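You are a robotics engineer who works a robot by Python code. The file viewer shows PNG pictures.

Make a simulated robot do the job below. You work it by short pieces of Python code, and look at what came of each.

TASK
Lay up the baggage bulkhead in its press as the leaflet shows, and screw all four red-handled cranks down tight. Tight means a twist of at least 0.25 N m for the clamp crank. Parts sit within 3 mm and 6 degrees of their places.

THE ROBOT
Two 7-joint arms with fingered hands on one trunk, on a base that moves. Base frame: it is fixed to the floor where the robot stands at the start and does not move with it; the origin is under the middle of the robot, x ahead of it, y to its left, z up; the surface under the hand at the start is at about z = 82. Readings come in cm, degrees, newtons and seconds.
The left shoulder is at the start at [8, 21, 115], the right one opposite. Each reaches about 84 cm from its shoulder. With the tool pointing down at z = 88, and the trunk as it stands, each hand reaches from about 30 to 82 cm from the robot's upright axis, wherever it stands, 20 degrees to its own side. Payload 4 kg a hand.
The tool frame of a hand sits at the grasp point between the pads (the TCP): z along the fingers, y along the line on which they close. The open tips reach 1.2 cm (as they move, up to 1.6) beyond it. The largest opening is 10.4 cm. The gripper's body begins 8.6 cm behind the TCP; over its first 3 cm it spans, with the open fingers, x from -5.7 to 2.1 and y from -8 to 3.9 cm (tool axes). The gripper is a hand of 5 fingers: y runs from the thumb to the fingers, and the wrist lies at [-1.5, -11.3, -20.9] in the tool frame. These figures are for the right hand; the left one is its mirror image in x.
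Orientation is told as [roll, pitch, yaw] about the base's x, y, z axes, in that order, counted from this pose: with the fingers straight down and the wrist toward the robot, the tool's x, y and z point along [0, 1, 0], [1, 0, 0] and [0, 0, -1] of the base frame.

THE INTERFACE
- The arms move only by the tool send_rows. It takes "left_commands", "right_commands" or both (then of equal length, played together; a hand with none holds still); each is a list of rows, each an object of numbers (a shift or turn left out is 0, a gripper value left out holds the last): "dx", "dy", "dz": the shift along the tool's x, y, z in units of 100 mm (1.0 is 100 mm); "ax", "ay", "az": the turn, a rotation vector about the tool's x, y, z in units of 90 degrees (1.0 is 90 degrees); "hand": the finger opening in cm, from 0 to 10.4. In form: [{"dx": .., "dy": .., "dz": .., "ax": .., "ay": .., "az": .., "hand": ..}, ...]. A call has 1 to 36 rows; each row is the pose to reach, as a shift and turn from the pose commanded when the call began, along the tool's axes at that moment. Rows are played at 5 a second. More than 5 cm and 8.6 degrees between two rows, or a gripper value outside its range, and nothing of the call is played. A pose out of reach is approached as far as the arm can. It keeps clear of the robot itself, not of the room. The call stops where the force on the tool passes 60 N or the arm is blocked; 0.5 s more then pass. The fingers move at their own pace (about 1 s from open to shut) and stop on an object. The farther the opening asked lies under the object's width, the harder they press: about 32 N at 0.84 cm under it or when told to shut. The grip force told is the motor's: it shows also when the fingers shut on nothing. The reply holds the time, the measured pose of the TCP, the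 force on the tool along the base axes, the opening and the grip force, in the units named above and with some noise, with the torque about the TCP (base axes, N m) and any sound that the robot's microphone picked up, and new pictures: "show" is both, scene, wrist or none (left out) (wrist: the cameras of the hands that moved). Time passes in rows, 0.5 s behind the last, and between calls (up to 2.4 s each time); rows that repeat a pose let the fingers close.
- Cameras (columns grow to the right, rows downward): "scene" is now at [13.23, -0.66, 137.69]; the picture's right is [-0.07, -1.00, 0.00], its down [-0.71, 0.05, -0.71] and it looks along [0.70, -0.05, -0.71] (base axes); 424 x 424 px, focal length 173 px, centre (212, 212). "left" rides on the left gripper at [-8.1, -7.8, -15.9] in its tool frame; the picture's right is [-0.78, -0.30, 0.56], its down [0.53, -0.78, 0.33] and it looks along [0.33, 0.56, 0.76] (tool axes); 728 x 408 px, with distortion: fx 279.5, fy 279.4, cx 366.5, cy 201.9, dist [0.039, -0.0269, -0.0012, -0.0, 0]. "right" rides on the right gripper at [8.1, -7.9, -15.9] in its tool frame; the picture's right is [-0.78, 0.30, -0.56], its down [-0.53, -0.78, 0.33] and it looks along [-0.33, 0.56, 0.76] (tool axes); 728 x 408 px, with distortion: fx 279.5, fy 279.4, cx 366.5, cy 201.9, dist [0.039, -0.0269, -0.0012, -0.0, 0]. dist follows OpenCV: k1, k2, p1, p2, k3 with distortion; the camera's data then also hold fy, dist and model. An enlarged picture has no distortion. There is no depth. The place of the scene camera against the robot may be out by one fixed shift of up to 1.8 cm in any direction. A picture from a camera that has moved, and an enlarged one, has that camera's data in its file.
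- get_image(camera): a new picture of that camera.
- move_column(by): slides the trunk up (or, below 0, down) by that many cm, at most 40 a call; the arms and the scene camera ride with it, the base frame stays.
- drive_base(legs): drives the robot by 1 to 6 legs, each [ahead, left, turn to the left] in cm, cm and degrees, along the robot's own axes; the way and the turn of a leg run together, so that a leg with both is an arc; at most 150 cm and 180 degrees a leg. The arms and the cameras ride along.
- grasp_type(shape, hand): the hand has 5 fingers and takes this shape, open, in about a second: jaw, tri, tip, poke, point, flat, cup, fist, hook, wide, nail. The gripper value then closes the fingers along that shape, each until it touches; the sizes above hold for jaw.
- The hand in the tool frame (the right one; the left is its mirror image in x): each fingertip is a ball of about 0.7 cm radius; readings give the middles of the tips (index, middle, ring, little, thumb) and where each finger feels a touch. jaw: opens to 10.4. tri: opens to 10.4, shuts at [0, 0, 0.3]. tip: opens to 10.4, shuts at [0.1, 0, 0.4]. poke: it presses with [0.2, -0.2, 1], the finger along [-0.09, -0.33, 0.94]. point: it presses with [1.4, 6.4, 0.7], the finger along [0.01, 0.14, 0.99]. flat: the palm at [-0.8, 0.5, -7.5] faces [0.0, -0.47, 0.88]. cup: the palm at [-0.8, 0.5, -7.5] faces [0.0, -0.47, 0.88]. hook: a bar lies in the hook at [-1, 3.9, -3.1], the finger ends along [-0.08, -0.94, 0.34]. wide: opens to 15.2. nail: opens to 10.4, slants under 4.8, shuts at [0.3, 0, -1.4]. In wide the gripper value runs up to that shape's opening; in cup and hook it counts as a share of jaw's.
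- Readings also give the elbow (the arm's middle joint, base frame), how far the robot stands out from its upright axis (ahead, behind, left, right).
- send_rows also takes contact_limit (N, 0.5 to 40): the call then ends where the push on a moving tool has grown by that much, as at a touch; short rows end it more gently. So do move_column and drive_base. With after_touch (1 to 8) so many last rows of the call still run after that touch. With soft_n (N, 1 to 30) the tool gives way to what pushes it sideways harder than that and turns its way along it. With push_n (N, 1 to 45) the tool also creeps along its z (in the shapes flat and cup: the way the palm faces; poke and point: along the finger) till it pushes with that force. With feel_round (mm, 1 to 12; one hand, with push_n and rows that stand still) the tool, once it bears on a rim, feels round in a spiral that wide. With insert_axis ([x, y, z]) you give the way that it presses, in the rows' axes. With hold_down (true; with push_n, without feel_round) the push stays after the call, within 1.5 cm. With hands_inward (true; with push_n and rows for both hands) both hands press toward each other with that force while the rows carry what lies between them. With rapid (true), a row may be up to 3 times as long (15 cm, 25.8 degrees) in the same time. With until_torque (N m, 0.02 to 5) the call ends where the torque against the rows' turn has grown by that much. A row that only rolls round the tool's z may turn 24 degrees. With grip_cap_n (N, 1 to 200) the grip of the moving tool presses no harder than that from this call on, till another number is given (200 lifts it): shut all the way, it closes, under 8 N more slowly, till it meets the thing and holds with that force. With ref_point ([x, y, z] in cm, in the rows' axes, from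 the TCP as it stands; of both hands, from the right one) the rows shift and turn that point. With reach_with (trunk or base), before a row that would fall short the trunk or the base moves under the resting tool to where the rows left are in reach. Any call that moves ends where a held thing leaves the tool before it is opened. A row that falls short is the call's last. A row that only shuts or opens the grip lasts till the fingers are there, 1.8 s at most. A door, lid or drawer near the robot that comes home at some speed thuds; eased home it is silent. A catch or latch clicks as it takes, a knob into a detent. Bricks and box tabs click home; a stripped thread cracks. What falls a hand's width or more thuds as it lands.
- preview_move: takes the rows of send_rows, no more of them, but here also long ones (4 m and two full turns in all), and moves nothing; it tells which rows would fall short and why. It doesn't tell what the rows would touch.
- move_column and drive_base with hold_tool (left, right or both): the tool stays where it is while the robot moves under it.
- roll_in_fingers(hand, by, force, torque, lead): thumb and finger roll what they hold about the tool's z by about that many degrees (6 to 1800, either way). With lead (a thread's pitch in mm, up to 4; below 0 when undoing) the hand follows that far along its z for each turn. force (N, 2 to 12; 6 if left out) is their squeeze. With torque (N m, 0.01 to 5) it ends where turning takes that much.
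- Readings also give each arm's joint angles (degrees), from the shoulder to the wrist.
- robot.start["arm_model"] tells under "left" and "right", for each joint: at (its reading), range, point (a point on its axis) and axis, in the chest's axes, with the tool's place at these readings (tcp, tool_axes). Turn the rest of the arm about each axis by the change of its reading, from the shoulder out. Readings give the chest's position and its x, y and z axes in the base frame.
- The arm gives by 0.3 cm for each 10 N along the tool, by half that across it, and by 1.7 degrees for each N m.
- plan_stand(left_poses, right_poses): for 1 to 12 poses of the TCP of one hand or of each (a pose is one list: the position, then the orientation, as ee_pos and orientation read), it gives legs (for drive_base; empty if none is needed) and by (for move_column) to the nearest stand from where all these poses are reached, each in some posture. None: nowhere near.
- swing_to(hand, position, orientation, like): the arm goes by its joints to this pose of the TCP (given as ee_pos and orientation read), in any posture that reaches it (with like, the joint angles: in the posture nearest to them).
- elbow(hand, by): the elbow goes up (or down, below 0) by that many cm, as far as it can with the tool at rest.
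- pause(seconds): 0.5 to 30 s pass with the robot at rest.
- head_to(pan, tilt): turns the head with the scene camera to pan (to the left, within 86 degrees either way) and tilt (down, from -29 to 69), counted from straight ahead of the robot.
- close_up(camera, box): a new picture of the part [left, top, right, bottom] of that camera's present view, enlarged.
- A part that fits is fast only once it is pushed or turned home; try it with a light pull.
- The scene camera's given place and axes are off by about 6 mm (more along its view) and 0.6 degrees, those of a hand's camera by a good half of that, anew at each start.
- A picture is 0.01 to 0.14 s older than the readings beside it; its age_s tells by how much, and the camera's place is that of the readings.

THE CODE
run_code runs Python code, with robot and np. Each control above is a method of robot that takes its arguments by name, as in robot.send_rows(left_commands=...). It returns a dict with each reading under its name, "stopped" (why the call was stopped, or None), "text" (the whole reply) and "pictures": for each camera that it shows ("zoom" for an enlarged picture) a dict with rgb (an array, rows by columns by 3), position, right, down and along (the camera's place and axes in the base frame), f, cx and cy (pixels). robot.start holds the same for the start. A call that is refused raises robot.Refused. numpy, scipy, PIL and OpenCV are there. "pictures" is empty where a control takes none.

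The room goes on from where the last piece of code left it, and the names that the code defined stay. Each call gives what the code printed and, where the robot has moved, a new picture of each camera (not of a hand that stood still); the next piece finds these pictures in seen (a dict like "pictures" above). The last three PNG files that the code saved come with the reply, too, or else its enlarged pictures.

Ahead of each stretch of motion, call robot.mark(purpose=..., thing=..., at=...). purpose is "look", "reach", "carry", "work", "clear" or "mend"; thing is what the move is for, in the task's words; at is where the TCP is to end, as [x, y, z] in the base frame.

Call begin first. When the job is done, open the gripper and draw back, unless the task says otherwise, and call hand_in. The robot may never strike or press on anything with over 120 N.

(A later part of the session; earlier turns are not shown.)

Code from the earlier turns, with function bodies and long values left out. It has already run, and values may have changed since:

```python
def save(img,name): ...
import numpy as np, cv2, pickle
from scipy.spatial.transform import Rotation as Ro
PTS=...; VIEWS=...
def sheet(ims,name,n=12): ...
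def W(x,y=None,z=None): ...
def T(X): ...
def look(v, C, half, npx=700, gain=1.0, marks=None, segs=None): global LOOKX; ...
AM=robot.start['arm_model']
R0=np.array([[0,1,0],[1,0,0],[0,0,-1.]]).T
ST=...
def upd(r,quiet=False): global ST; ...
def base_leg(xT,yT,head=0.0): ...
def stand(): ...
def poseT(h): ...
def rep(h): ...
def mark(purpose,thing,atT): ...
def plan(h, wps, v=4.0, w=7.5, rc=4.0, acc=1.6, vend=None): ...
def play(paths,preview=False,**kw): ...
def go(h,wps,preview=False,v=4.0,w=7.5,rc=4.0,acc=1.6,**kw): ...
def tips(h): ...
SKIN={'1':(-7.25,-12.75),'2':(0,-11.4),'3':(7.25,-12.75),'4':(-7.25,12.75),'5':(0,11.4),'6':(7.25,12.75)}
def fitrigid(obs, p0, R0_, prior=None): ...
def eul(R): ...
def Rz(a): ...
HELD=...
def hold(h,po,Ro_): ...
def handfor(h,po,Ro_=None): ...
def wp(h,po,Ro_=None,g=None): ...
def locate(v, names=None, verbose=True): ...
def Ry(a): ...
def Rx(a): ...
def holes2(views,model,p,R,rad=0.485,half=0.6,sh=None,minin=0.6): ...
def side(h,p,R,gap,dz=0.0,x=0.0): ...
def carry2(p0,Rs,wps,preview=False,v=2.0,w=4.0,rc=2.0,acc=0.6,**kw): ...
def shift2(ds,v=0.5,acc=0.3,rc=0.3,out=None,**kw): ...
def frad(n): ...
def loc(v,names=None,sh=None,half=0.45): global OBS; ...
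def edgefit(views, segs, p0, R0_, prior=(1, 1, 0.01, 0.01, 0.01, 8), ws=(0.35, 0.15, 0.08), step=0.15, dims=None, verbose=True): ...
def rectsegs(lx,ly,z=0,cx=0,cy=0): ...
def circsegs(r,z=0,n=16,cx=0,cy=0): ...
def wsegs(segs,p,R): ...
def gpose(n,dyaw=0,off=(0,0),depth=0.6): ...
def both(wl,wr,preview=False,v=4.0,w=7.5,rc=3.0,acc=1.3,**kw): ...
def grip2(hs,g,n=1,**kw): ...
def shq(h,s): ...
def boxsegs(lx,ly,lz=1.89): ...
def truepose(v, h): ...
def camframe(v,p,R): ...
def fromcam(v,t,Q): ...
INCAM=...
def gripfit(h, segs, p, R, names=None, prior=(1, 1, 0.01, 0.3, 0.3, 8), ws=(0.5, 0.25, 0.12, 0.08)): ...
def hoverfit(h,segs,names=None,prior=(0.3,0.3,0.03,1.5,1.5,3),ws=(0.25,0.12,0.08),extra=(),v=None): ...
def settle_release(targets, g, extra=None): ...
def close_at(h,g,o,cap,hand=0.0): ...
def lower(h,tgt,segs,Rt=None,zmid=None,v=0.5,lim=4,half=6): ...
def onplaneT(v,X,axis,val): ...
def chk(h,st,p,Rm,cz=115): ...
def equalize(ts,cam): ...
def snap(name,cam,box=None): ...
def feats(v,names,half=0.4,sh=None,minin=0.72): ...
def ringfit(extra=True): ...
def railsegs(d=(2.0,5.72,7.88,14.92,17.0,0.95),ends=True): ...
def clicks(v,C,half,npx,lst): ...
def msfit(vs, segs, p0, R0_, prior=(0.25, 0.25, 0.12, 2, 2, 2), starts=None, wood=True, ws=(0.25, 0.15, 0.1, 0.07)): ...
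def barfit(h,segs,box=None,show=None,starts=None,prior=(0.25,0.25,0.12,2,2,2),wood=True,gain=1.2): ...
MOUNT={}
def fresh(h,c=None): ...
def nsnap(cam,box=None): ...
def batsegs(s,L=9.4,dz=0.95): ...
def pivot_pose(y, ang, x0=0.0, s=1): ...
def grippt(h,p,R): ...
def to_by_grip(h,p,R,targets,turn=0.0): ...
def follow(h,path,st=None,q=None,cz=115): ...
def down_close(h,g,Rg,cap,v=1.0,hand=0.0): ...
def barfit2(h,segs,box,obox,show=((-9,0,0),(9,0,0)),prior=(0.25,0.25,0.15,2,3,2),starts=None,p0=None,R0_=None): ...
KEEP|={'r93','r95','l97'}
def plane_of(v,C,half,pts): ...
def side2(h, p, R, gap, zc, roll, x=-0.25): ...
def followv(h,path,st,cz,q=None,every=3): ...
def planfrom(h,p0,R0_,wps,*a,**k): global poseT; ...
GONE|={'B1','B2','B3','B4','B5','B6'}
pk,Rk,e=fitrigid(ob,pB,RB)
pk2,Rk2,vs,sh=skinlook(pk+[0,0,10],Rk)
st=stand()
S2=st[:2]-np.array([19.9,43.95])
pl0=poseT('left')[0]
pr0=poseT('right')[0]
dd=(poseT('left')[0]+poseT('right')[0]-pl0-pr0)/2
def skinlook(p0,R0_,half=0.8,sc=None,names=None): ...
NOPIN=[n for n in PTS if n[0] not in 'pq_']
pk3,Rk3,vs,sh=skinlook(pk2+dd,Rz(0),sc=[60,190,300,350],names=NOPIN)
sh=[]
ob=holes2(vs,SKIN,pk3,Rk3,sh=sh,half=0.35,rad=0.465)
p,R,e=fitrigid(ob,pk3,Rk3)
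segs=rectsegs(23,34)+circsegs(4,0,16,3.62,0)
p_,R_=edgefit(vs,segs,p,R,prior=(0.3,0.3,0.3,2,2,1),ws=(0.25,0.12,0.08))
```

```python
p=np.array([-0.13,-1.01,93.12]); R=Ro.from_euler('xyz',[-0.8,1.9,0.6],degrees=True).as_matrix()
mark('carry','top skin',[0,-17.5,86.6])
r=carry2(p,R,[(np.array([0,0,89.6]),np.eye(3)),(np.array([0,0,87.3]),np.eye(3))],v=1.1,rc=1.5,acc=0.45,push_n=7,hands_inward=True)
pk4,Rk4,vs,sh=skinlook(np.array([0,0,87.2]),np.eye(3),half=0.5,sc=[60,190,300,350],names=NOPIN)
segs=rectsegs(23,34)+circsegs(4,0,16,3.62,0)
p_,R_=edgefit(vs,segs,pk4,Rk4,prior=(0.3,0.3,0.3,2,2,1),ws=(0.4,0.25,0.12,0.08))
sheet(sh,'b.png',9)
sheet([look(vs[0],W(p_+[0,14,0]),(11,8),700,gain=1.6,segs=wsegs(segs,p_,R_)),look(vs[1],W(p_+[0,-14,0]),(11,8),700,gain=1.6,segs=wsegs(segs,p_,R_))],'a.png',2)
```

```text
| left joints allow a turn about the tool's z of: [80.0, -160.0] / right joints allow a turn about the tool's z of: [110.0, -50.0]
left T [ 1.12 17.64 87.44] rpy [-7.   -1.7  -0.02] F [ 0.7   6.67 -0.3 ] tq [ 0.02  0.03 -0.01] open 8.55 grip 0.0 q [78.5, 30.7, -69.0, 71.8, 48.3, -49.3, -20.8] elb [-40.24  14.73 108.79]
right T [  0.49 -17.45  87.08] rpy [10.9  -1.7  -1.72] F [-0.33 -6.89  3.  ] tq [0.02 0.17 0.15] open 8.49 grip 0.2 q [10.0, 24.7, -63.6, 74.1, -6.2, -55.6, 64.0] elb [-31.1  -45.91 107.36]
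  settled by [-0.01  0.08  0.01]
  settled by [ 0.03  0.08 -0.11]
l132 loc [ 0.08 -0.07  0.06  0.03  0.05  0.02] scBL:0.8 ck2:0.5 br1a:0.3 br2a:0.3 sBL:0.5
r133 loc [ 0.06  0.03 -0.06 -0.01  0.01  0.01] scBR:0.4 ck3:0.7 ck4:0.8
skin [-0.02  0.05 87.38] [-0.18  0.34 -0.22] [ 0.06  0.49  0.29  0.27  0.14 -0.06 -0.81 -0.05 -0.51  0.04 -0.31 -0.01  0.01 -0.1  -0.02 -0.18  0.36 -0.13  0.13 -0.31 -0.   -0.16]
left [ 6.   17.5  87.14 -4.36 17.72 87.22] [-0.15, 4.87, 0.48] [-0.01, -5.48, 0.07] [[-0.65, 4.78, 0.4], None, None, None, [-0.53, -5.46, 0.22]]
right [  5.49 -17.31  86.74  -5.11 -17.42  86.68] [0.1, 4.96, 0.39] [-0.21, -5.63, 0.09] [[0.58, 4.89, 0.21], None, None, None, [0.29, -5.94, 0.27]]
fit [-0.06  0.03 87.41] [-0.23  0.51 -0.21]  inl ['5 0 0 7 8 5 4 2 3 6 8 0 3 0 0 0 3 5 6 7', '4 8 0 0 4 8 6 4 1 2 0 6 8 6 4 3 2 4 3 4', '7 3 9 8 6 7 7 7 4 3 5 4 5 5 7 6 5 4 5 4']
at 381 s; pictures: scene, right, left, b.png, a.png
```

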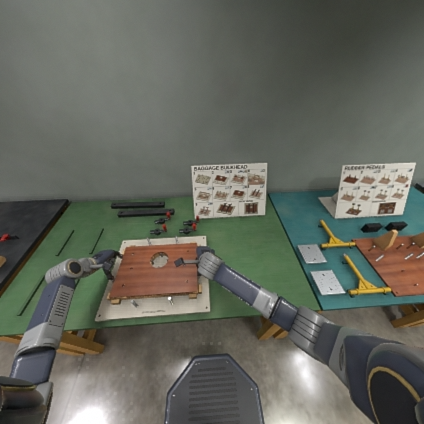

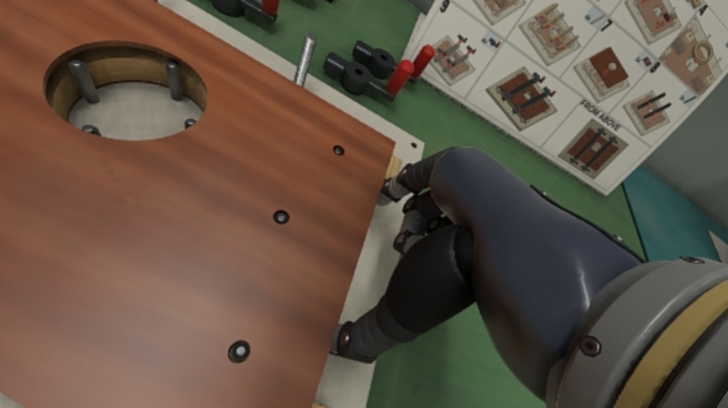

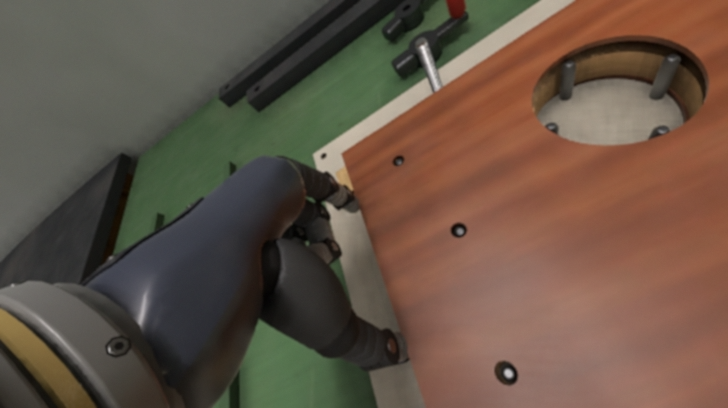

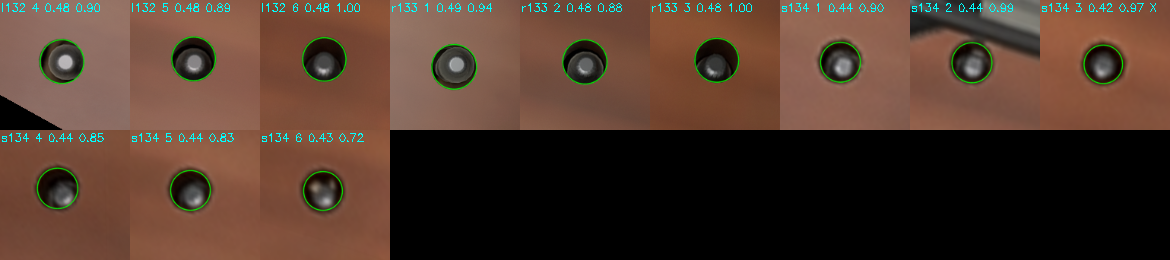

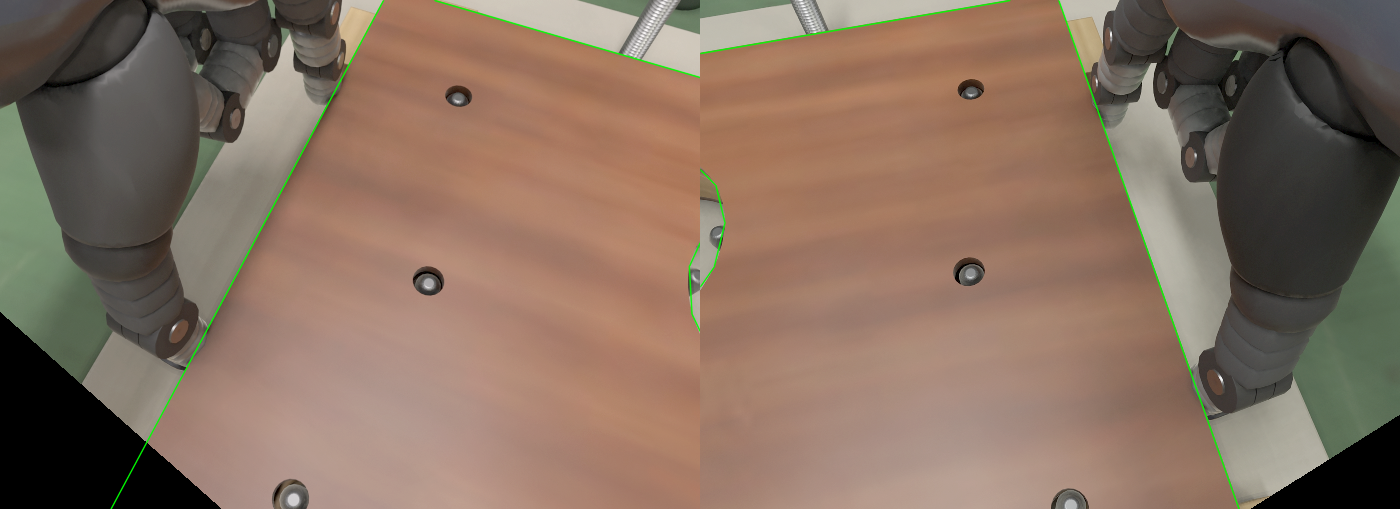

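```python
mark('carry','top skin',poseT('right')[0]+[0,-1.2,-0.4])
P={}
for h,s,dz in (('left',1,-0.7),('right',-1,-0.4)):
    p_,R_=poseT(h)
    P[h]=[(p_+[0,s*o,dz*k],R_,None) for o,k in ((0.06,0.3),(0.14,0.6),(0.25,0.85),(0.4,1),(0.7,1),(1.1,1),(1.3,1))]
r=play(P)
pk5,Rk5,vs,sh=skinlook(np.array([0,0,86.55]),np.eye(3),half=0.3,sc=[60,190,300,350],names=[n for n in PTS if n[0]!='_'])
p_,R_=edgefit(vs,segs,np.array([0,0,86.55]),np.eye(3),prior=(0.3,0.3,0.3,2,2,1),ws=(0.4,0.25,0.12,0.08))
sheet([look(vs[0],W(p_+[0,14,0]),(11,8),700,gain=1.6,segs=wsegs(segs,p_,R_)),look(vs[1],W(p_+[0,-14,0]),(11,8),700,gain=1.6,segs=wsegs(segs,p_,R_)),look(vs[2],W(p_+[-8,0,0]),(20,14.5),700,gain=1.2)],'a.png',2)
```

```text
| left joints allow a turn about the tool's z of: [70.0, -150.0] / right joints allow a turn about the tool's z of: [110.0, -50.0]
left T [ 1.1  18.54 86.66] rpy [-7.2  -1.7  -0.32] F [0.27 0.17 0.  ] tq [0.01 0.03 0.  ] open 10.09 grip 0.1 q [77.7, 31.5, -68.1, 68.9, 50.9, -48.3, -23.6] elb [-40.16  15.18 108.97]
right T [  0.36 -18.43  86.43] rpy [11.   -1.9  -1.62] F [ 0.51  0.85 -0.6 ] tq [-0.03 -0.03  0.  ] open 9.72 grip 0.1 q [12.7, 22.9, -63.9, 74.7, -6.8, -53.9, 62.2] elb [-32.14 -46.42 107.15]
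  settled by [ 0.06  0.14 -0.03]
  settled by [ 0.22 -0.08  0.08]
l135 loc [ 0.06 -0.1  -0.07  0.05 -0.07 -0.02] scBL:0.3 br1a:0.4 pML:1.7 pFL:0.4 qF:0.9 qB:0.2 qL:0.6 qR:0.4 sBL:0.1
r136 loc [-0.13  0.12 -0.12 -0.    0.06  0.11] scBR:0.3 ck4:0.2 pBR:0.4 pMR:0.4 pFR:0.4 qF:0.4 qL:0.5 qR:0.5
skin [-0.02  0.05 86.53] [ 0.07  0.12 -0.23] [ 0.28  0.26  0.07  0.16 -0.12  0.1  -0.14 -0.09 -0.18 -0.   -0.16 -0.07 -0.06  0.03  0.07 -0.04  0.12 -0.22  0.18 -0.23  0.15 -0.11]
left [ 6.95 18.62 86.58 -4.75 18.67 86.27] [0.0, 5.78, 0.22] [-0.01, -5.92, 0.18] [[-0.65, 4.78, 0.4], None, None, None, [-0.53, -5.46, 0.22]]
right [  6.26 -18.57  86.38  -5.28 -18.25  86.12] [0.03, 5.68, 0.34] [0.06, -5.87, 0.21] [[0.58, 4.89, 0.21], None, None, None, [0.29, -5.94, 0.27]]
fit [-0.05  0.05 86.52] [ 0.05 -0.05 -0.27]  inl ['5 0 0 7 9 4 5 4 9 8 8 6 6 4 7 8 5 7 7 6', '6 7 0 0 5 7 7 6 6 6 6 7 5 7 8 8 4 4 7 9', '7 4 7 8 4 4 4 6 4 3 3 2 4 6 7 4 5 4 5 2']
at 383 s; pictures: scene, right, left, a.png
```

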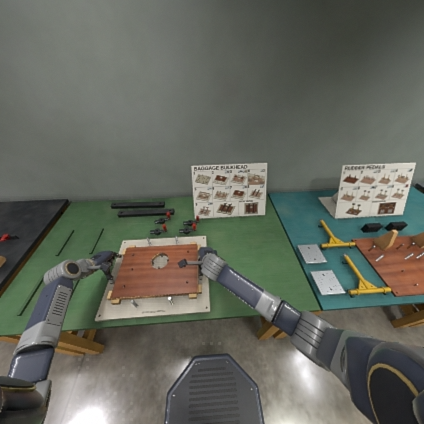

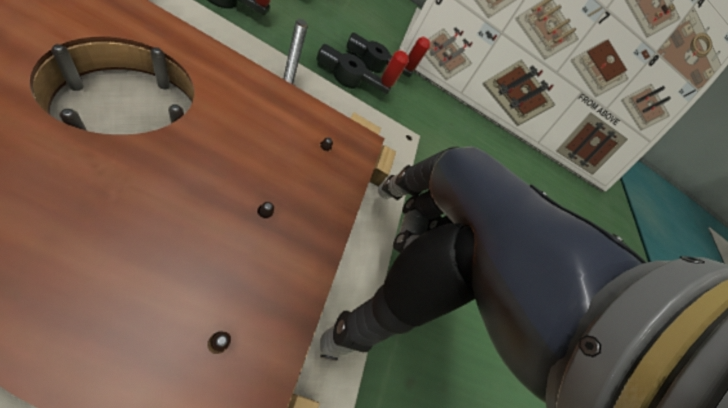

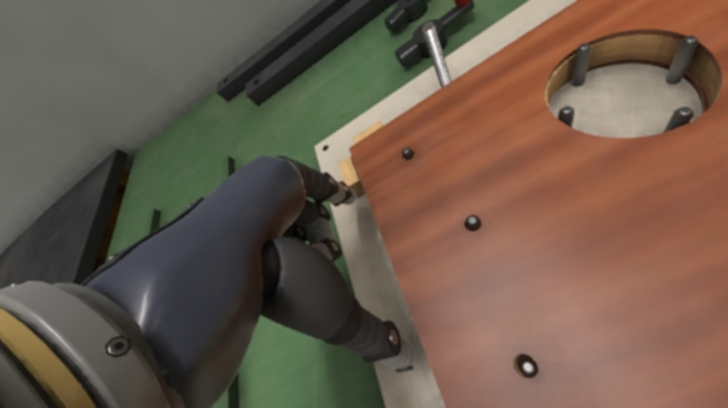

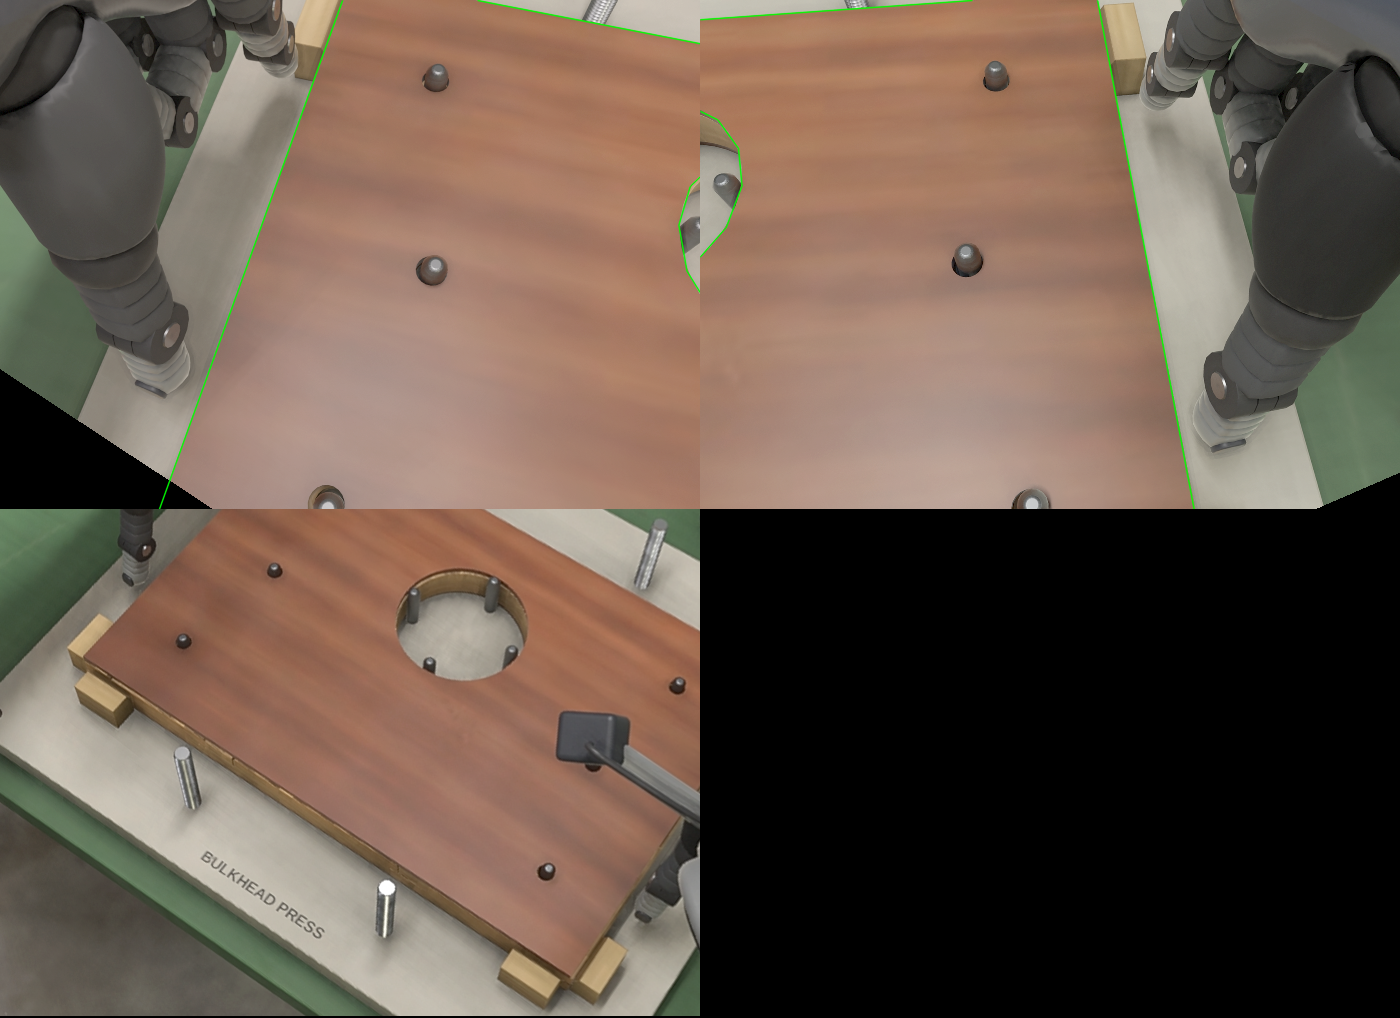

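```python
print(AM['left']['range'],AM['right']['range'])
def barsegs(d): 
    L,Wd,H=d
    return rectsegs(L,Wd)+[((-L/2,Wd/2,-H),(L/2,Wd/2,-H))]
BARS={}
for n in ('br1','br2'):
    a,b=T(PTS[n+'a']),T(PTS[n+'b']); c=(a+b)/2; yaw=np.degrees(np.arctan2(*(a-b)[1::-1])); print(n,c,yaw,np.linalg.norm(a-b))
    vv=[VIEWS[k] for k in ('r121','r124','s33','l97') if VIEWS[k].raw]
    pb,Rb,dm=edgefit(vv,barsegs,c,Rz(yaw),prior=(0.05,0.05,0.05,0.05,0.05,0.1),dims=(32.6,2.6,2.42),ws=(0.4,0.2,0.1))
    BARS[n]=(pb,Rb,dm)
sheet([look(VIEWS['r124'],W(42,y,84),(10,7),700,gain=2.2,segs=sum([wsegs(barsegs(d),p,R) for p,R,d in BARS.values()],[])) for y in (28,4)],'a.png',2)
S=(-30.8,10)
qL=ST['left_joint angles']
for cz in (117,):
    for n,lean in (('br1',0),('br2',2.5)):
        pb,Rb,dm=BARS[n]; Rg=Rz(eul(Rb)[2]-90)@Ry(-lean)@R0; g=pb-[0,0,0.5]
        q=followv('left',[(g+[0,0,8],Rg,None),(g,Rg,None)],S,cz,[35,55,-54,70,32,-70,18],every=1)
        y=-6.8 if n=='br1' else 6.8
        followv('left',planfrom('left',g,Rg,[(g+[0,0,6],None,None),(np.array([18,y+6,96.]),Rz(-50)@R0,None),(np.array([0,y,95.]),Rz(-90)@R0,None),(np.array([0,y,88.4]),None,None)]),S,cz,q)
```

```text
[[-107.0, 107.0], [-66.0, 124.0], [-147.0, 147.0], [2.0, 147.0], [-164.0, 164.0], [-115.0, 115.0], [-172.0, 172.0]] [[-107.0, 107.0], [-66.0, 124.0], [-147.0, 147.0], [2.0, 147.0], [-164.0, 164.0], [-115.0, 115.0], [-172.0, 172.0]]
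br1 [38.03 13.51 84.41] 89.66014554524898 28.596330820970376
fit [38.01 13.53 84.41] [-0.16  0.06 89.58] [32.98  3.39  2.35] inl ['6 4 0 4 4', '5 5 0 7 4', '6 8 9 6 7', '9 2 0 2 2']
br2 [45.5  20.13 84.41] 87.85625258605195 28.597608526793305
fit [45.51 20.13 84.37] [ 0.08  0.02 87.84] [33.    3.4   2.35] inl ['9 9 9 9 6', '0 8 9 9 3', '1 7 3 4 5', '2 5 0 6 6']
left worst 0.00 [  2.  62. -56.  47.  24. -63.  40.] [[5, 34, 105], [3, 34, 102]]
left worst 0.01 [ -2.  50. -68.  97.  54. -74.  -6.] [[3, 34, 102], [4, 35, 103], [3, 35, 102], [3, 34, 102], [3, 33, 101], [2, 31, 99], [0, 32, 97]]
left worst 0.01 [ -1.  70. -51.  21.  34. -47.  20.] [[6, 34, 108], [5, 32, 106]]
left worst 0.01 [ 30.  38. -74. 116.  58. -86. -22.] [[5, 32, 106], [4, 37, 104], [0, 41, 101], [-2, 43, 99], [-3, 42, 98], [-4, 41, 96], [-8, 42, 93]]
at 383 s; pictures: a.png
```

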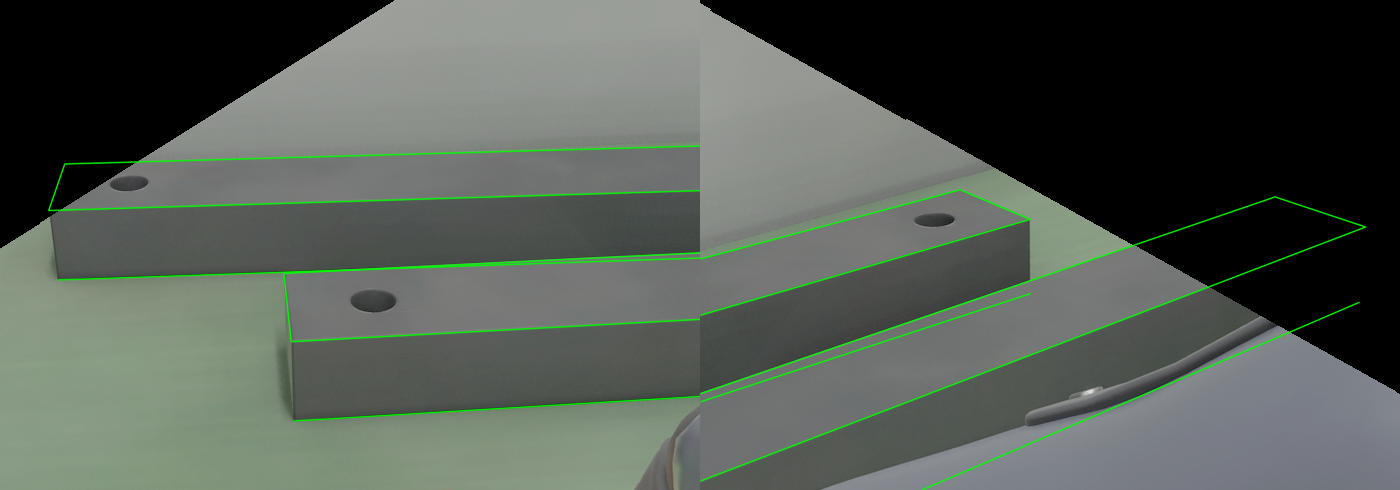

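```python
st=stand(); S=np.array([-30.8,10.]); d=np.r_[S-st[:2],0]
pl,Rl=poseT('left'); pr,Rr=poseT('right')
tl=np.array([35,13.5,96.])-d; tr_=np.array([9,-25,99.])-d
wl=[(pl+[0,1,8],None,None),(tl,Rz(-0.4)@R0,None)]
wr=[(pr+[0,-2,8],None,None),(tr_,Rz(30)@R0,None)]
PL_=plan('left',wl,3.5,7.5,3,1.0); PR_=plan('right',wr,3.5,7.5,3,1.0); print(len(PL_),len(PR_),tl,tr_)
cz=ST['chest position'][2]
ql=followv('left',PL_,st[:2],cz); qr=followv('right',PR_,st[:2],cz)
for c in (129,123,117):
    ql=followv('left',PL_[-1:],st[:2],c,ql); qr=followv('right',PR_[-1:],st[:2],c,qr)
print([round(float(np.linalg.norm(a[0]-b[0])),0) for a,b in zip(PL_,PR_)])
play({'left':PL_,'right':PR_},preview=True)
Rh=Rz(30)@R0; c=np.array([9,-25,99.])+Rh@MOUNT['right'][0]; C=(Rh@MOUNT['right'][1]).T
for s in [(14.3,6.8,90),(14.3,-6.8,90),(-14.3,-6.8,90),(17,-20,84)]:
    q=C@(np.array(s)-c); print(s,q[:2]/q[2]*279.5+[366,202])
```

```text
19 18 [ 15.94 -17.67  96.  ] [-10.06 -56.17  99.  ]
left worst 0.01 [  5.  55. -61.  51.  21. -59.  46.] [[-40, 15, 109], [-40, 17, 110], [-37, 16, 110], [-31, 15, 111], [-24, 11, 113], [-20, 6, 116], [-18, 4, 117]]
right worst 0.02 [ 84.  18. -50. 103.  46. -93. -52.] [[-31, -46, 107], [-32, -48, 107], [-39, -47, 105], [-43, -44, 105], [-43, -46, 105], [-43, -50, 106], [-43, -50, 106]]
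left worst 0.01 [  7.  59. -60.  58.  23. -68.  44.] [[-17, 4, 113]]
right worst 0.02 [ 81.  27. -47. 108.  52. -99. -42.] [[-41, -54, 102]]
left worst 0.01 [  7.  64. -57.  62.  26. -75.  43.] [[-16, 5, 109]]
right worst 0.01 [  77.   37.  -43.  110.   60. -104.  -32.] [[-39, -59, 98]]
left worst 0.01 [  6.  70. -55.  63.  30. -82.  41.] [[-14, 4, 106]]
right worst 0.01 [  73.   47.  -37.  110.   68. -109.  -23.] [[-37, -63, 96]]
[37.0, 38.0, 39.0, 40.0, 40.0, 41.0, 41.0, 42.0, 42.0, 43.0, 44.0, 45.0, 46.0, 46.0, 47.0, 47.0, 47.0, 47.0]
19 rows: every row is in reach
left fingertips at the last pose, as now bent (base frame): [[94.8, -20.2, 95.8], [89.2, -17.9, 100.8], [89.2, -16.2, 101.6], [89.3, -15.1, 102.3], [83.6, -17.3, 95.9]]
right fingertips at the last pose, as now bent (base frame): [[60.1, -48.0, 98.7], [54.4, -50.6, 103.7], [54.6, -52.2, 104.5], [54.8, -53.4, 105.2], [48.8, -51.1, 98.8]]
(14.3, 6.8, 90) [185.96 -17.49]
(14.3, -6.8, 90) [255.64  94.59]
(-14.3, -6.8, 90) [-420.65  213.92]
(17, -20, 84) [317.62 209.12]
at 383 s; pictures: scene
```

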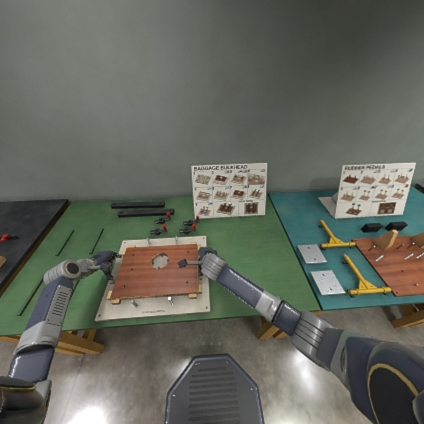

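```python
wr=[(pr+[0,-2,8],None,None),(tr_,Rz(30)@Ry(-12)@R0,None)]
PR_=plan('right',wr,3.5,7.5,3,1.0)
mark('clear','top skin',tl)
play({'left':PL_,'right':PR_})
mark('reach','black bar',[38,13.5,84])
shq('left','tri')
r=upd(robot.move_column(by=-18,hold_tool='both')); print(ST['chest position'],ST['time']); rep('left'); rep('right')
r=upd(robot.drive_base(legs=[base_leg(*S)])); print(stand(),ST['time']); rep('left'); rep('right')
v=nsnap('left',[0,0,728,408]); loc(v)
BS=barsegs((33,3.4,2.38))
for n in BARS: BARS[n]=(BARS[n][0],Rz(eul(BARS[n][1])[2]))
print(truepose(v,'left')[0],poseT('left')[0])
```

```text
| left joints allow a turn about the tool's z of: [80.0, -60.0] / right joints allow a turn about the tool's z of: [130.0, -170.0]
left T [ 15.82 -17.97  96.09] rpy [ 0.1  -0.1  -0.62] F [-0.22  0.05 -0.1 ] tq [ 0.03 -0.03  0.01] open 10.17 grip 0.0 q [5.5, 54.1, -60.1, 53.5, 18.7, -60.6, 46.0] elb [-18.35   4.13 116.34]
right T [-10.38 -56.07  98.98] rpy [  0.   -12.2   29.98] F [0.1  0.02 0.1 ] tq [-0.    0.01  0.02] open 10.21 grip 0.0 q [80.8, 9.9, -34.0, 101.7, 53.2, -92.7, -65.9] elb [-42.91 -45.47 105.12]
[25.13, -6.02, 117.0] 392.1
left T [ 15.84 -17.99  96.22] rpy [ 0.1  -0.2  -0.62] F [ 0.61  0.05 -0.8 ] tq [0.02 0.   0.02] open 10.2 grip 0.0 q [6.6, 70.1, -54.3, 64.5, 28.9, -82.8, 41.8] elb [-14.34   4.65 105.62]
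right T [-10.47 -56.25  98.97] rpy [ -0.   -12.2   30.08] F [ 0.99  0.15 -0.5 ] tq [ 0.01 -0.03  0.01] open 10.21 grip 0.0 q [74.0, 37.4, -28.6, 112.8, 70.5, -106.0, -31.9] elb [-38.59 -58.45  92.1 ]
[-30.56  10.44   0.18] 394.9
left T [34.79 14.4  96.11] rpy [ 0.1  -0.1   0.28] F [0.46 0.63 1.2 ] tq [ 0.   -0.05 -0.03] open 10.2 grip 0.1 q [6.6, 69.9, -54.4, 64.4, 28.8, -82.7, 41.8] elb [  4.29  36.73 105.67]
right T [  9.11 -24.1   99.04] rpy [  0.1  -12.1   30.88] F [0.85 0.32 0.6 ] tq [ 0.   -0.02  0.  ] open 10.21 grip 0.1 q [74.1, 37.2, -28.7, 112.9, 70.4, -106.0, -31.9] elb [-18.85 -26.98  92.  ]
  settled by [ 0.09 -0.    0.  ]
l138 loc [-0.04  0.04  0.   -0.01 -0.   -0.04] ck1:0.1 ck2:0.2 br1b:0.4 br2b:0.1
[34.87 14.45 96.13] [34.88 14.4  96.11]
at 395 s; pictures: scene, right, left, 4920_zoom.png, 4921_zoom.png, 4922_zoom.png
```

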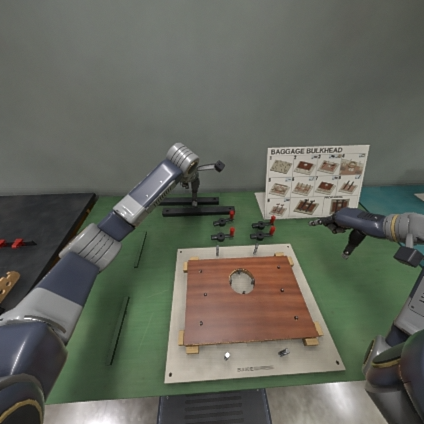

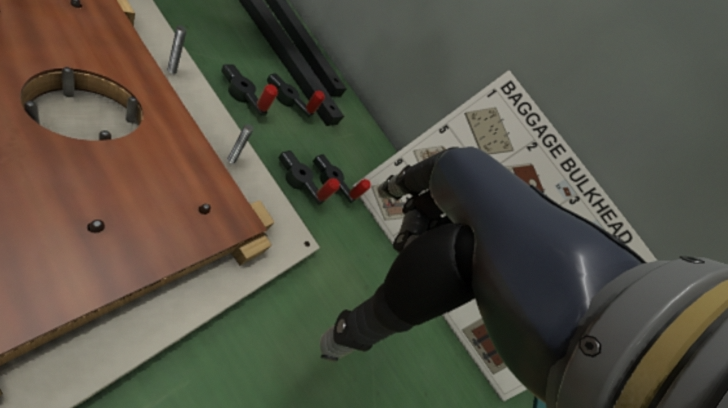

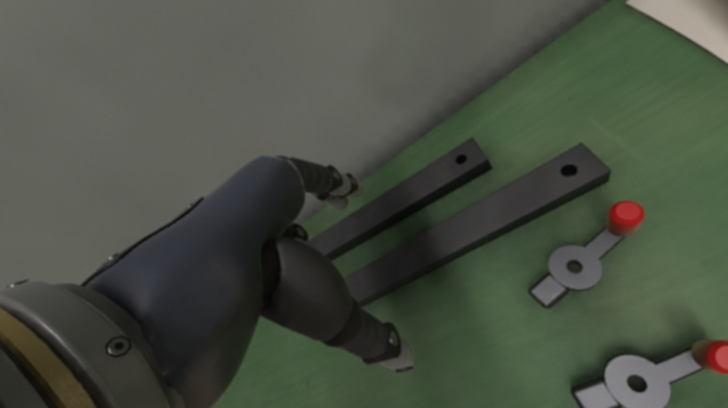

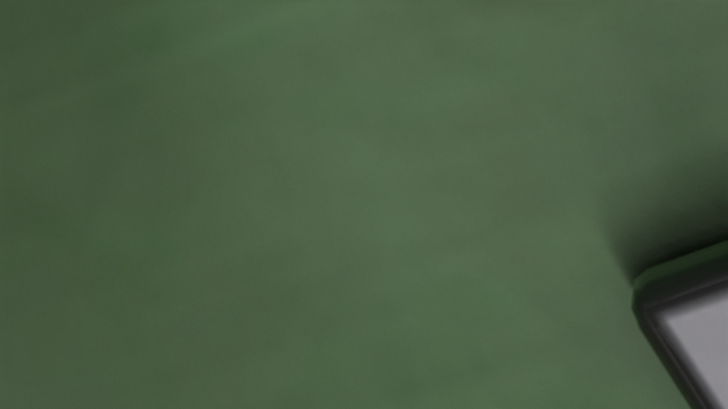

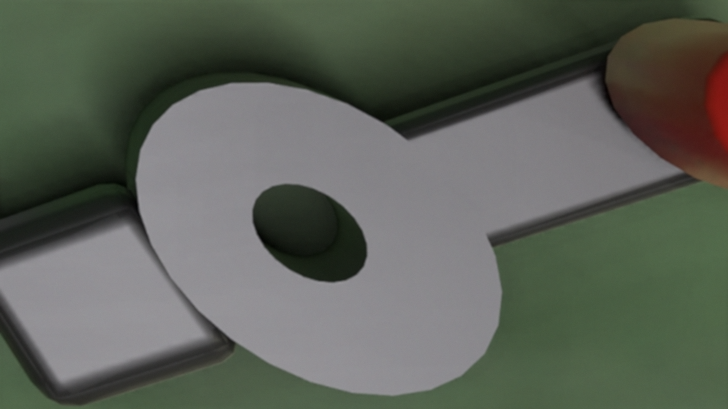

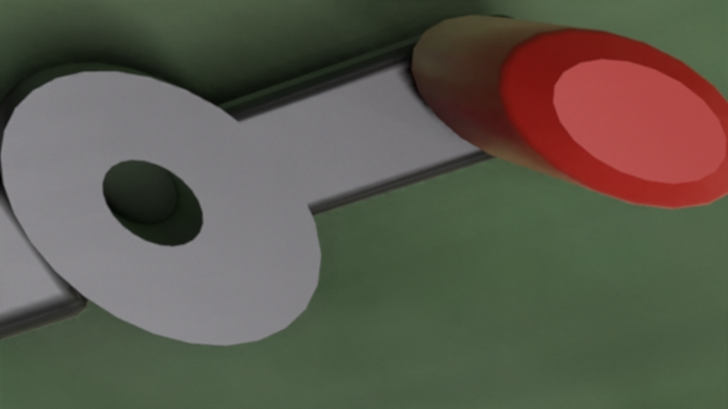

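```python
h='left'; KEEP.add(v.name); lC=v
pb,Rb=BARS['br1']
Rg=Rz(eul(Rb)[2]-90)@R0; g=np.r_[pb[:2],84.39-1.0+0.33]
mark('reach','black bar',g)
go(h,[(g+[0,0,4.5],Rg,4.7),(g,Rg,4.7)],v=2.2,rc=2,acc=0.6)
fresh(h)
close_at(h,g,Rg,25)
GONE|={'br1a','br1b'}
v=nsnap(h,[0,0,728,408]); loc(v)
BH={'f':(-14.3,0),'r':(14.3,0)}
def barpose(vs,p0,R0_,prior=(0.4,0.4,0.2,2,2,2),half=0.5,extra=(),ws=(0.3,0.15,0.08)):
    sh=[]; ob=holes2(vs,BH,p0,R0_,sh=sh,half=half,rad=0.555)
    p,R=p0,R0_
    if ob:
        p,R,e=fitrigid(ob,p0,R0_,prior=prior); print('holes',p,eul(R),e.ravel())
    p,R=edgefit(vs,BS+list(extra),p,R,prior=prior,ws=ws,step=0.3)
    return p,R,sh
p3,R3,sh=barpose([v],pb,Rb,prior=(0.4,0.4,0.03,0.3,0.1,2))
INCAM[h]=camframe(v,p3,R3); hold(h,p3,R3)
sheet([look(v,W(p3+R3@[dx,0,0]),(8,5.5),700,gain=2,segs=wsegs(BS,p3,R3)) for dx in (-10,9)],'a.png',2)
print(tips(h))
```

```text
| left joints allow a turn about the tool's z of: [70.0, -50.0]
left T [37.98 13.72 83.72] rpy [ 0.2   0.   -0.12] F [-1.26  0.1  -0.1 ] tq [-0.06 -0.01  0.01] open 4.7 grip 0.0 q [1.8, 62.5, -57.2, 47.5, 24.6, -63.1, 41.3] elb [  2.96  34.34 102.28]
  settled by [-0.01  0.07  0.13]
left T [38.09 13.37 83.52] rpy [-0.2  -0.4  -0.62] F [ 0.77  1.84 -0.1 ] tq [-0.   -0.02  0.05] open 2.76 grip 25.2 q [1.8, 62.1, -57.2, 47.6, 24.5, -62.2, 41.3] elb [  2.97  34.13 102.04]
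  tips [[-0.88, 2.17, 0.42], [0.83, 2.26, 0.32], [0.01, -2.1, 0.34]] touch [[-0.88, 1.74, 0.45], [0.89, 1.74, 0.3], None, None, [0.01, -1.62, 0.29]]
  settled by [-0.1   0.08  0.15]
l139 loc [ 0.03  0.01  0.07 -0.03 -0.02 -0.05] ck2:0.2 br2b:0.3
holes [38.02 13.52 84.41] [-0.    0.   89.67] [0. 0.]
fit [38.03 13.5  84.4 ] [ 0.05 -0.19 89.75]  inl ['3 6 9 6 7']
[[40.15 12.55 83.27]
 [40.26 14.26 83.36]
 [37.31 15.98 89.69]
 [37.15 17.13 90.25]
 [35.89 13.49 83.32]]
at 400 s; pictures: scene, left, a.png
```

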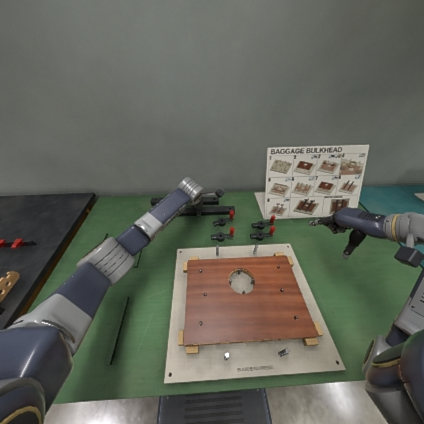

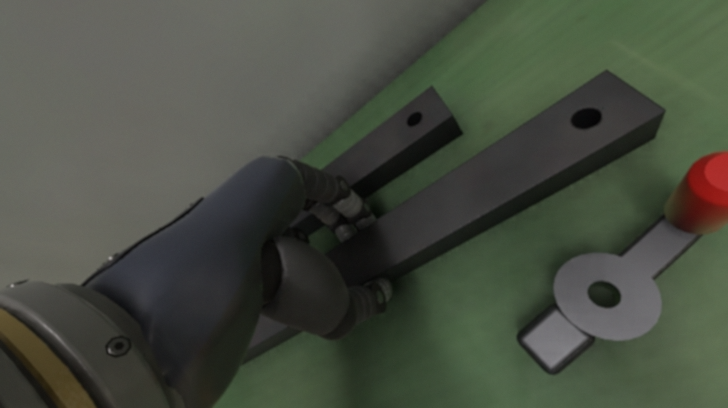

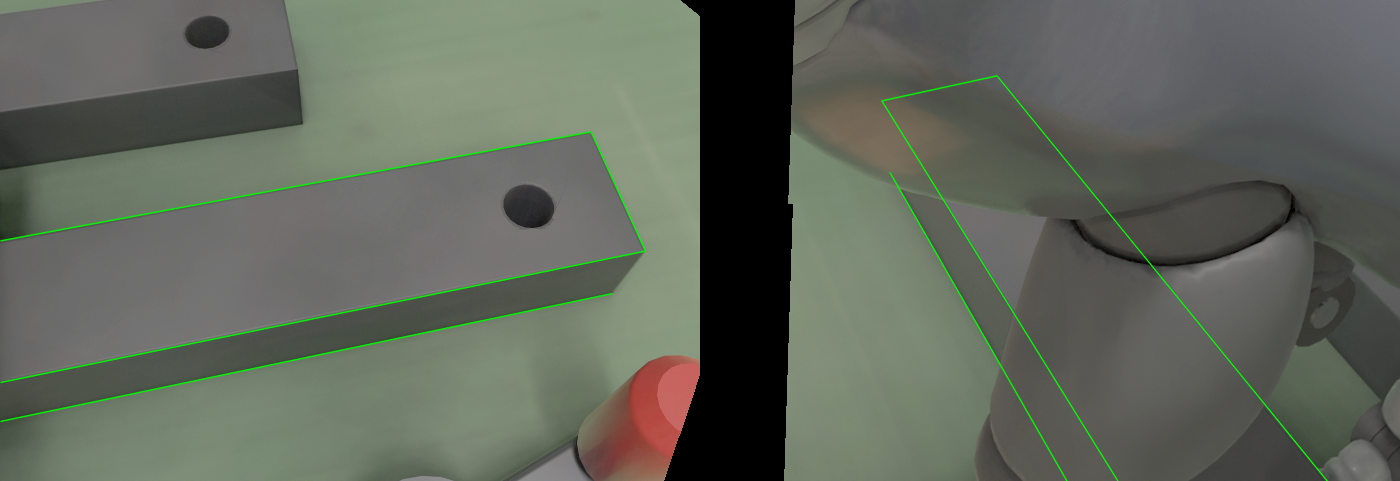

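```python
w=[wp(h,p3+[0,0,8.5],R3),wp(h,[19,3,96.5],Rz(45)),wp(h,[0,-6.8,96.5],np.eye(3)),wp(h,[0,-6.8,93.4],np.eye(3))]
pa=plan(h,w,3.2,6.5,3,0.7); t,Q=HELD[h]
print([ (np.round(p_+R_@t+R_@Q@[-16.5,0,-2.4],0).tolist()) for p_,R_,_ in pa[::2]])
mark('carry','black bar',handfor(h,[0,-6.8,88.9],np.eye(3))[0])
go(h,w,v=3.2,w=6.5,rc=3,acc=0.7)
def barlook(h,sc=None,obox=[0,0,420,330],prior=(0.4,0.4,0.25,2,2.5,2.5),half=0.7,p0=None,R0_=None):
    o='right' if h=='left' else 'left'
    v=nsnap(h,[0,0,728,408]); loc(v); vs=[v]
    if obox: vo=nsnap(o,obox); loc(vo); vs.append(vo)
    if sc: sv=nsnap('scene',sc); locate(sv,verbose=None); vs.append(sv)
    pa,Ra=fromcam(v,*INCAM[h])
    p,R,sh=barpose(vs,pa if p0 is None else p0,Ra if R0_ is None else R0_,prior=prior,half=half,extra=[((-16.5,-1.7,-2.38),(16.5,-1.7,-2.38))])
    print('   slip',p-pa,eul(R@Ra.T)); INCAM[h]=camframe(v,p,R); hold(h,p,R)
    print('hole bottoms: front',p+R@[-14.3,0,-2.38],'rear',p+R@[14.3,0,-2.38])
    ims=[look(vs[0],W(p+R@[-13,0,-1.5]),(6,5),520,gain=1.7,segs=wsegs(BS[:4],p,R))]
    if obox: ims.append(look(vs[1],W(p+R@[13,0,-1.5]),(6,5),520,gain=1.7,segs=wsegs(BS[:4],p,R)))
    if sc: ims+=[look(vs[-1],W(p+R@[x,0,-1.5]),(6,5),520,gain=1.7,segs=wsegs(BS[:4],p,R)) for x in (-13,13)]
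    sheet(ims,'a.png',2)
    if sh: sheet(sh,'b.png',8)
    return p,R,vs
p,R,vs=barlook(h,sc=[160,205,350,400])
```

```text
[[38.0, -3.0, 82.0], [38.0, -3.0, 85.0], [37.0, -3.0, 90.0], [29.0, -6.0, 91.0], [20.0, -7.0, 93.0], [12.0, -8.0, 94.0], [4.0, -9.0, 94.0], [-3.0, -8.0, 94.0], [-10.0, -8.0, 94.0], [-14.0, -7.0, 94.0], [-16.0, -7.0, 93.0], [-16.0, -7.0, 91.0]]
| left joints allow a turn about the tool's z of: [160.0, -80.0]
left T [-0.08 -6.99 92.69] rpy [ -0.8   -0.5  -90.22] F [ 0.03 -0.92 -6.6 ] tq [ 0.   -0.01  0.  ] open 2.5 grip 25.1 q [-4.5, 56.5, -65.0, 97.9, 59.1, -77.6, -2.8] elb [ 1.52 31.79 99.75]
  settled by [ 0.16  0.16 -0.02]
l140 loc [ 0.02 -0.16  0.02 -0.04 -0.01  0.02] scFR:0.1 qR:0.1
  settled by [ 0.1   0.12 -0.13]
r141 loc [ 0.14  0.02 -0.03 -0.02 -0.01  0.  ] scBR:0.7 ck1:0.1 ck2:0.1 ck3:0.1 ck4:0.1 br2b:0.3 pBR:0.5
holes [ 0.05 -6.94 93.42] [-0.1   1.34 -0.63] [-0.09 -0.09  0.   -0.   -0.12  0.06]
fit [ 0.06 -6.93 93.42] [ 0.59  1.39 -0.57]  inl ['2 6 9 6 6 1', '9 2 0 4 1 4', '0 5 7 4 3 1']
   slip [ 0.04  0.05 -0.08] [ 0.67  0.96 -0.74]
hole bottoms: front [-14.29  -6.76  91.39] rear [14.3  -7.05 90.7 ]
at 405 s; pictures: scene, left, a.png, b.png
```

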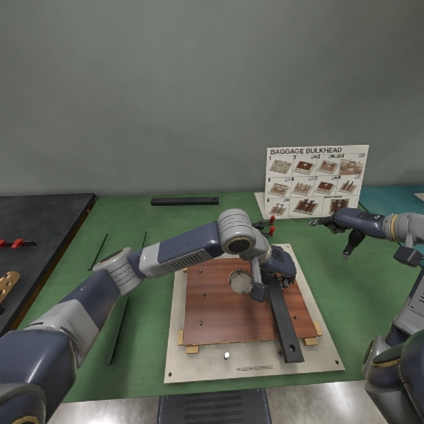

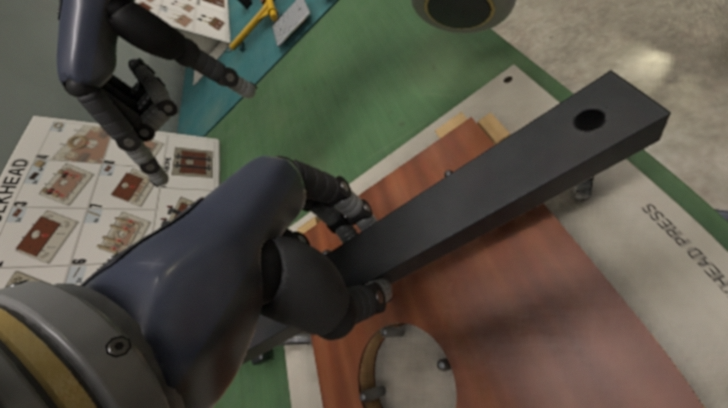

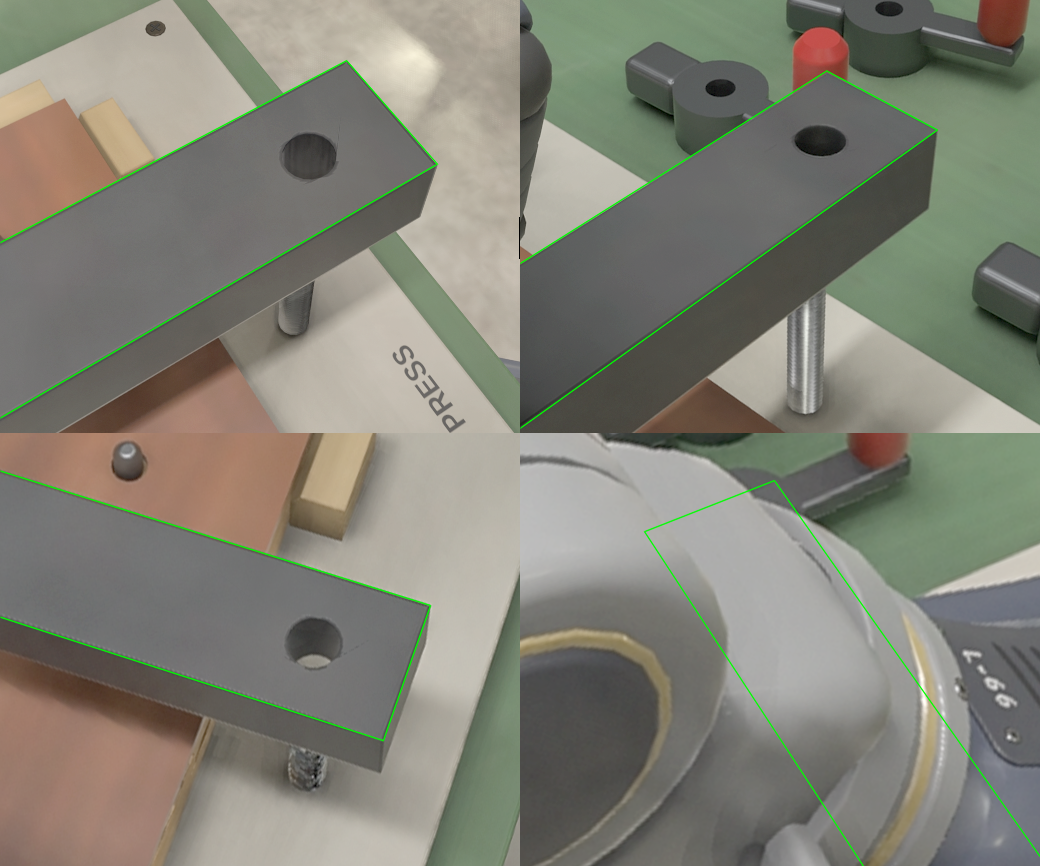

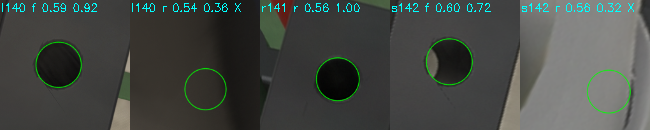

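```python
for n in ('sFR','sBR','sFL','sBL'): print(n,T(PTS[n]))
def barat(y,pitch,zrear,sF,sB):
    # bar pose with the rear hole's lower mouth on the rear stud's axis at height zrear
    yaw=np.degrees(np.arctan2(sB[1]-sF[1],sB[0]-sF[0])); Rb=Rz(yaw)@Ry(pitch)
    return np.array([sB[0],sB[1],zrear])-Rb@np.array([14.3,0,-2.38]),Rb
sF,sB=T(PTS['sFR']),T(PTS['sBR'])
w=[wp(h,*barat(-6.8,1.5,90.35,sF,sB)),wp(h,*barat(-6.8,1.5,89.55,sF,sB))]
go(h,w,v=0.25,acc=0.2,rc=0.15,contact_limit=2.5)
p,R,vs=barlook(h,sc=[160,205,350,400],half=0.4)
```

```text
sFR [-14.3   -6.8   89.96]
sBR [14.3  -6.8  89.96]
sFL [-14.3    6.8   89.96]
sBL [14.3   6.8  89.96]
| left joints allow a turn about the tool's z of: [160.0, -80.0]
left T [ 0.06 -6.74 91.67] rpy [ -0.9   -0.9  -89.72] F [ 0.   0.  -6.4] tq [ 0.01 -0.03 -0.03] open 2.5 grip 25.1 q [-3.4, 54.5, -66.0, 98.1, 57.7, -76.2, -3.5] elb [ 1.   31.85 98.96]
  settled by [0.14 0.14 0.02]
l143 loc [ 0.07 -0.17  0.11 -0.1   0.03  0.12] scFR:0.3 pBR:1.8 qB:1.1 qR:0.7
  settled by [ 0.1   0.12 -0.13]
r144 loc [ 0.11  0.05  0.06 -0.06 -0.01 -0.04] scBR:1.7 ck1:1.0 ck2:0.5 ck3:0.4 ck4:0.4 br2b:0.5 pBR:0.7 qF:4.8
holes [ 0.12 -6.81 92.31] [0.09 1.16 0.01] [-0.19 -0.18  0.   -0.   -0.33  0.11]
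fit [ 0.12 -6.79 92.27] [-0.09  1.17  0.15]  inl ['2 6 9 6 7 2', '7 2 0 4 1 5', '1 5 8 2 4 2']
   slip [-0.05 -0.03 -0.07] [-0.18 -0.22  0.23]
hole bottoms: front [-14.23  -6.83  90.19] rear [14.37 -6.75 89.6 ]
at 406 s; pictures: scene, left, a.png, b.png
```

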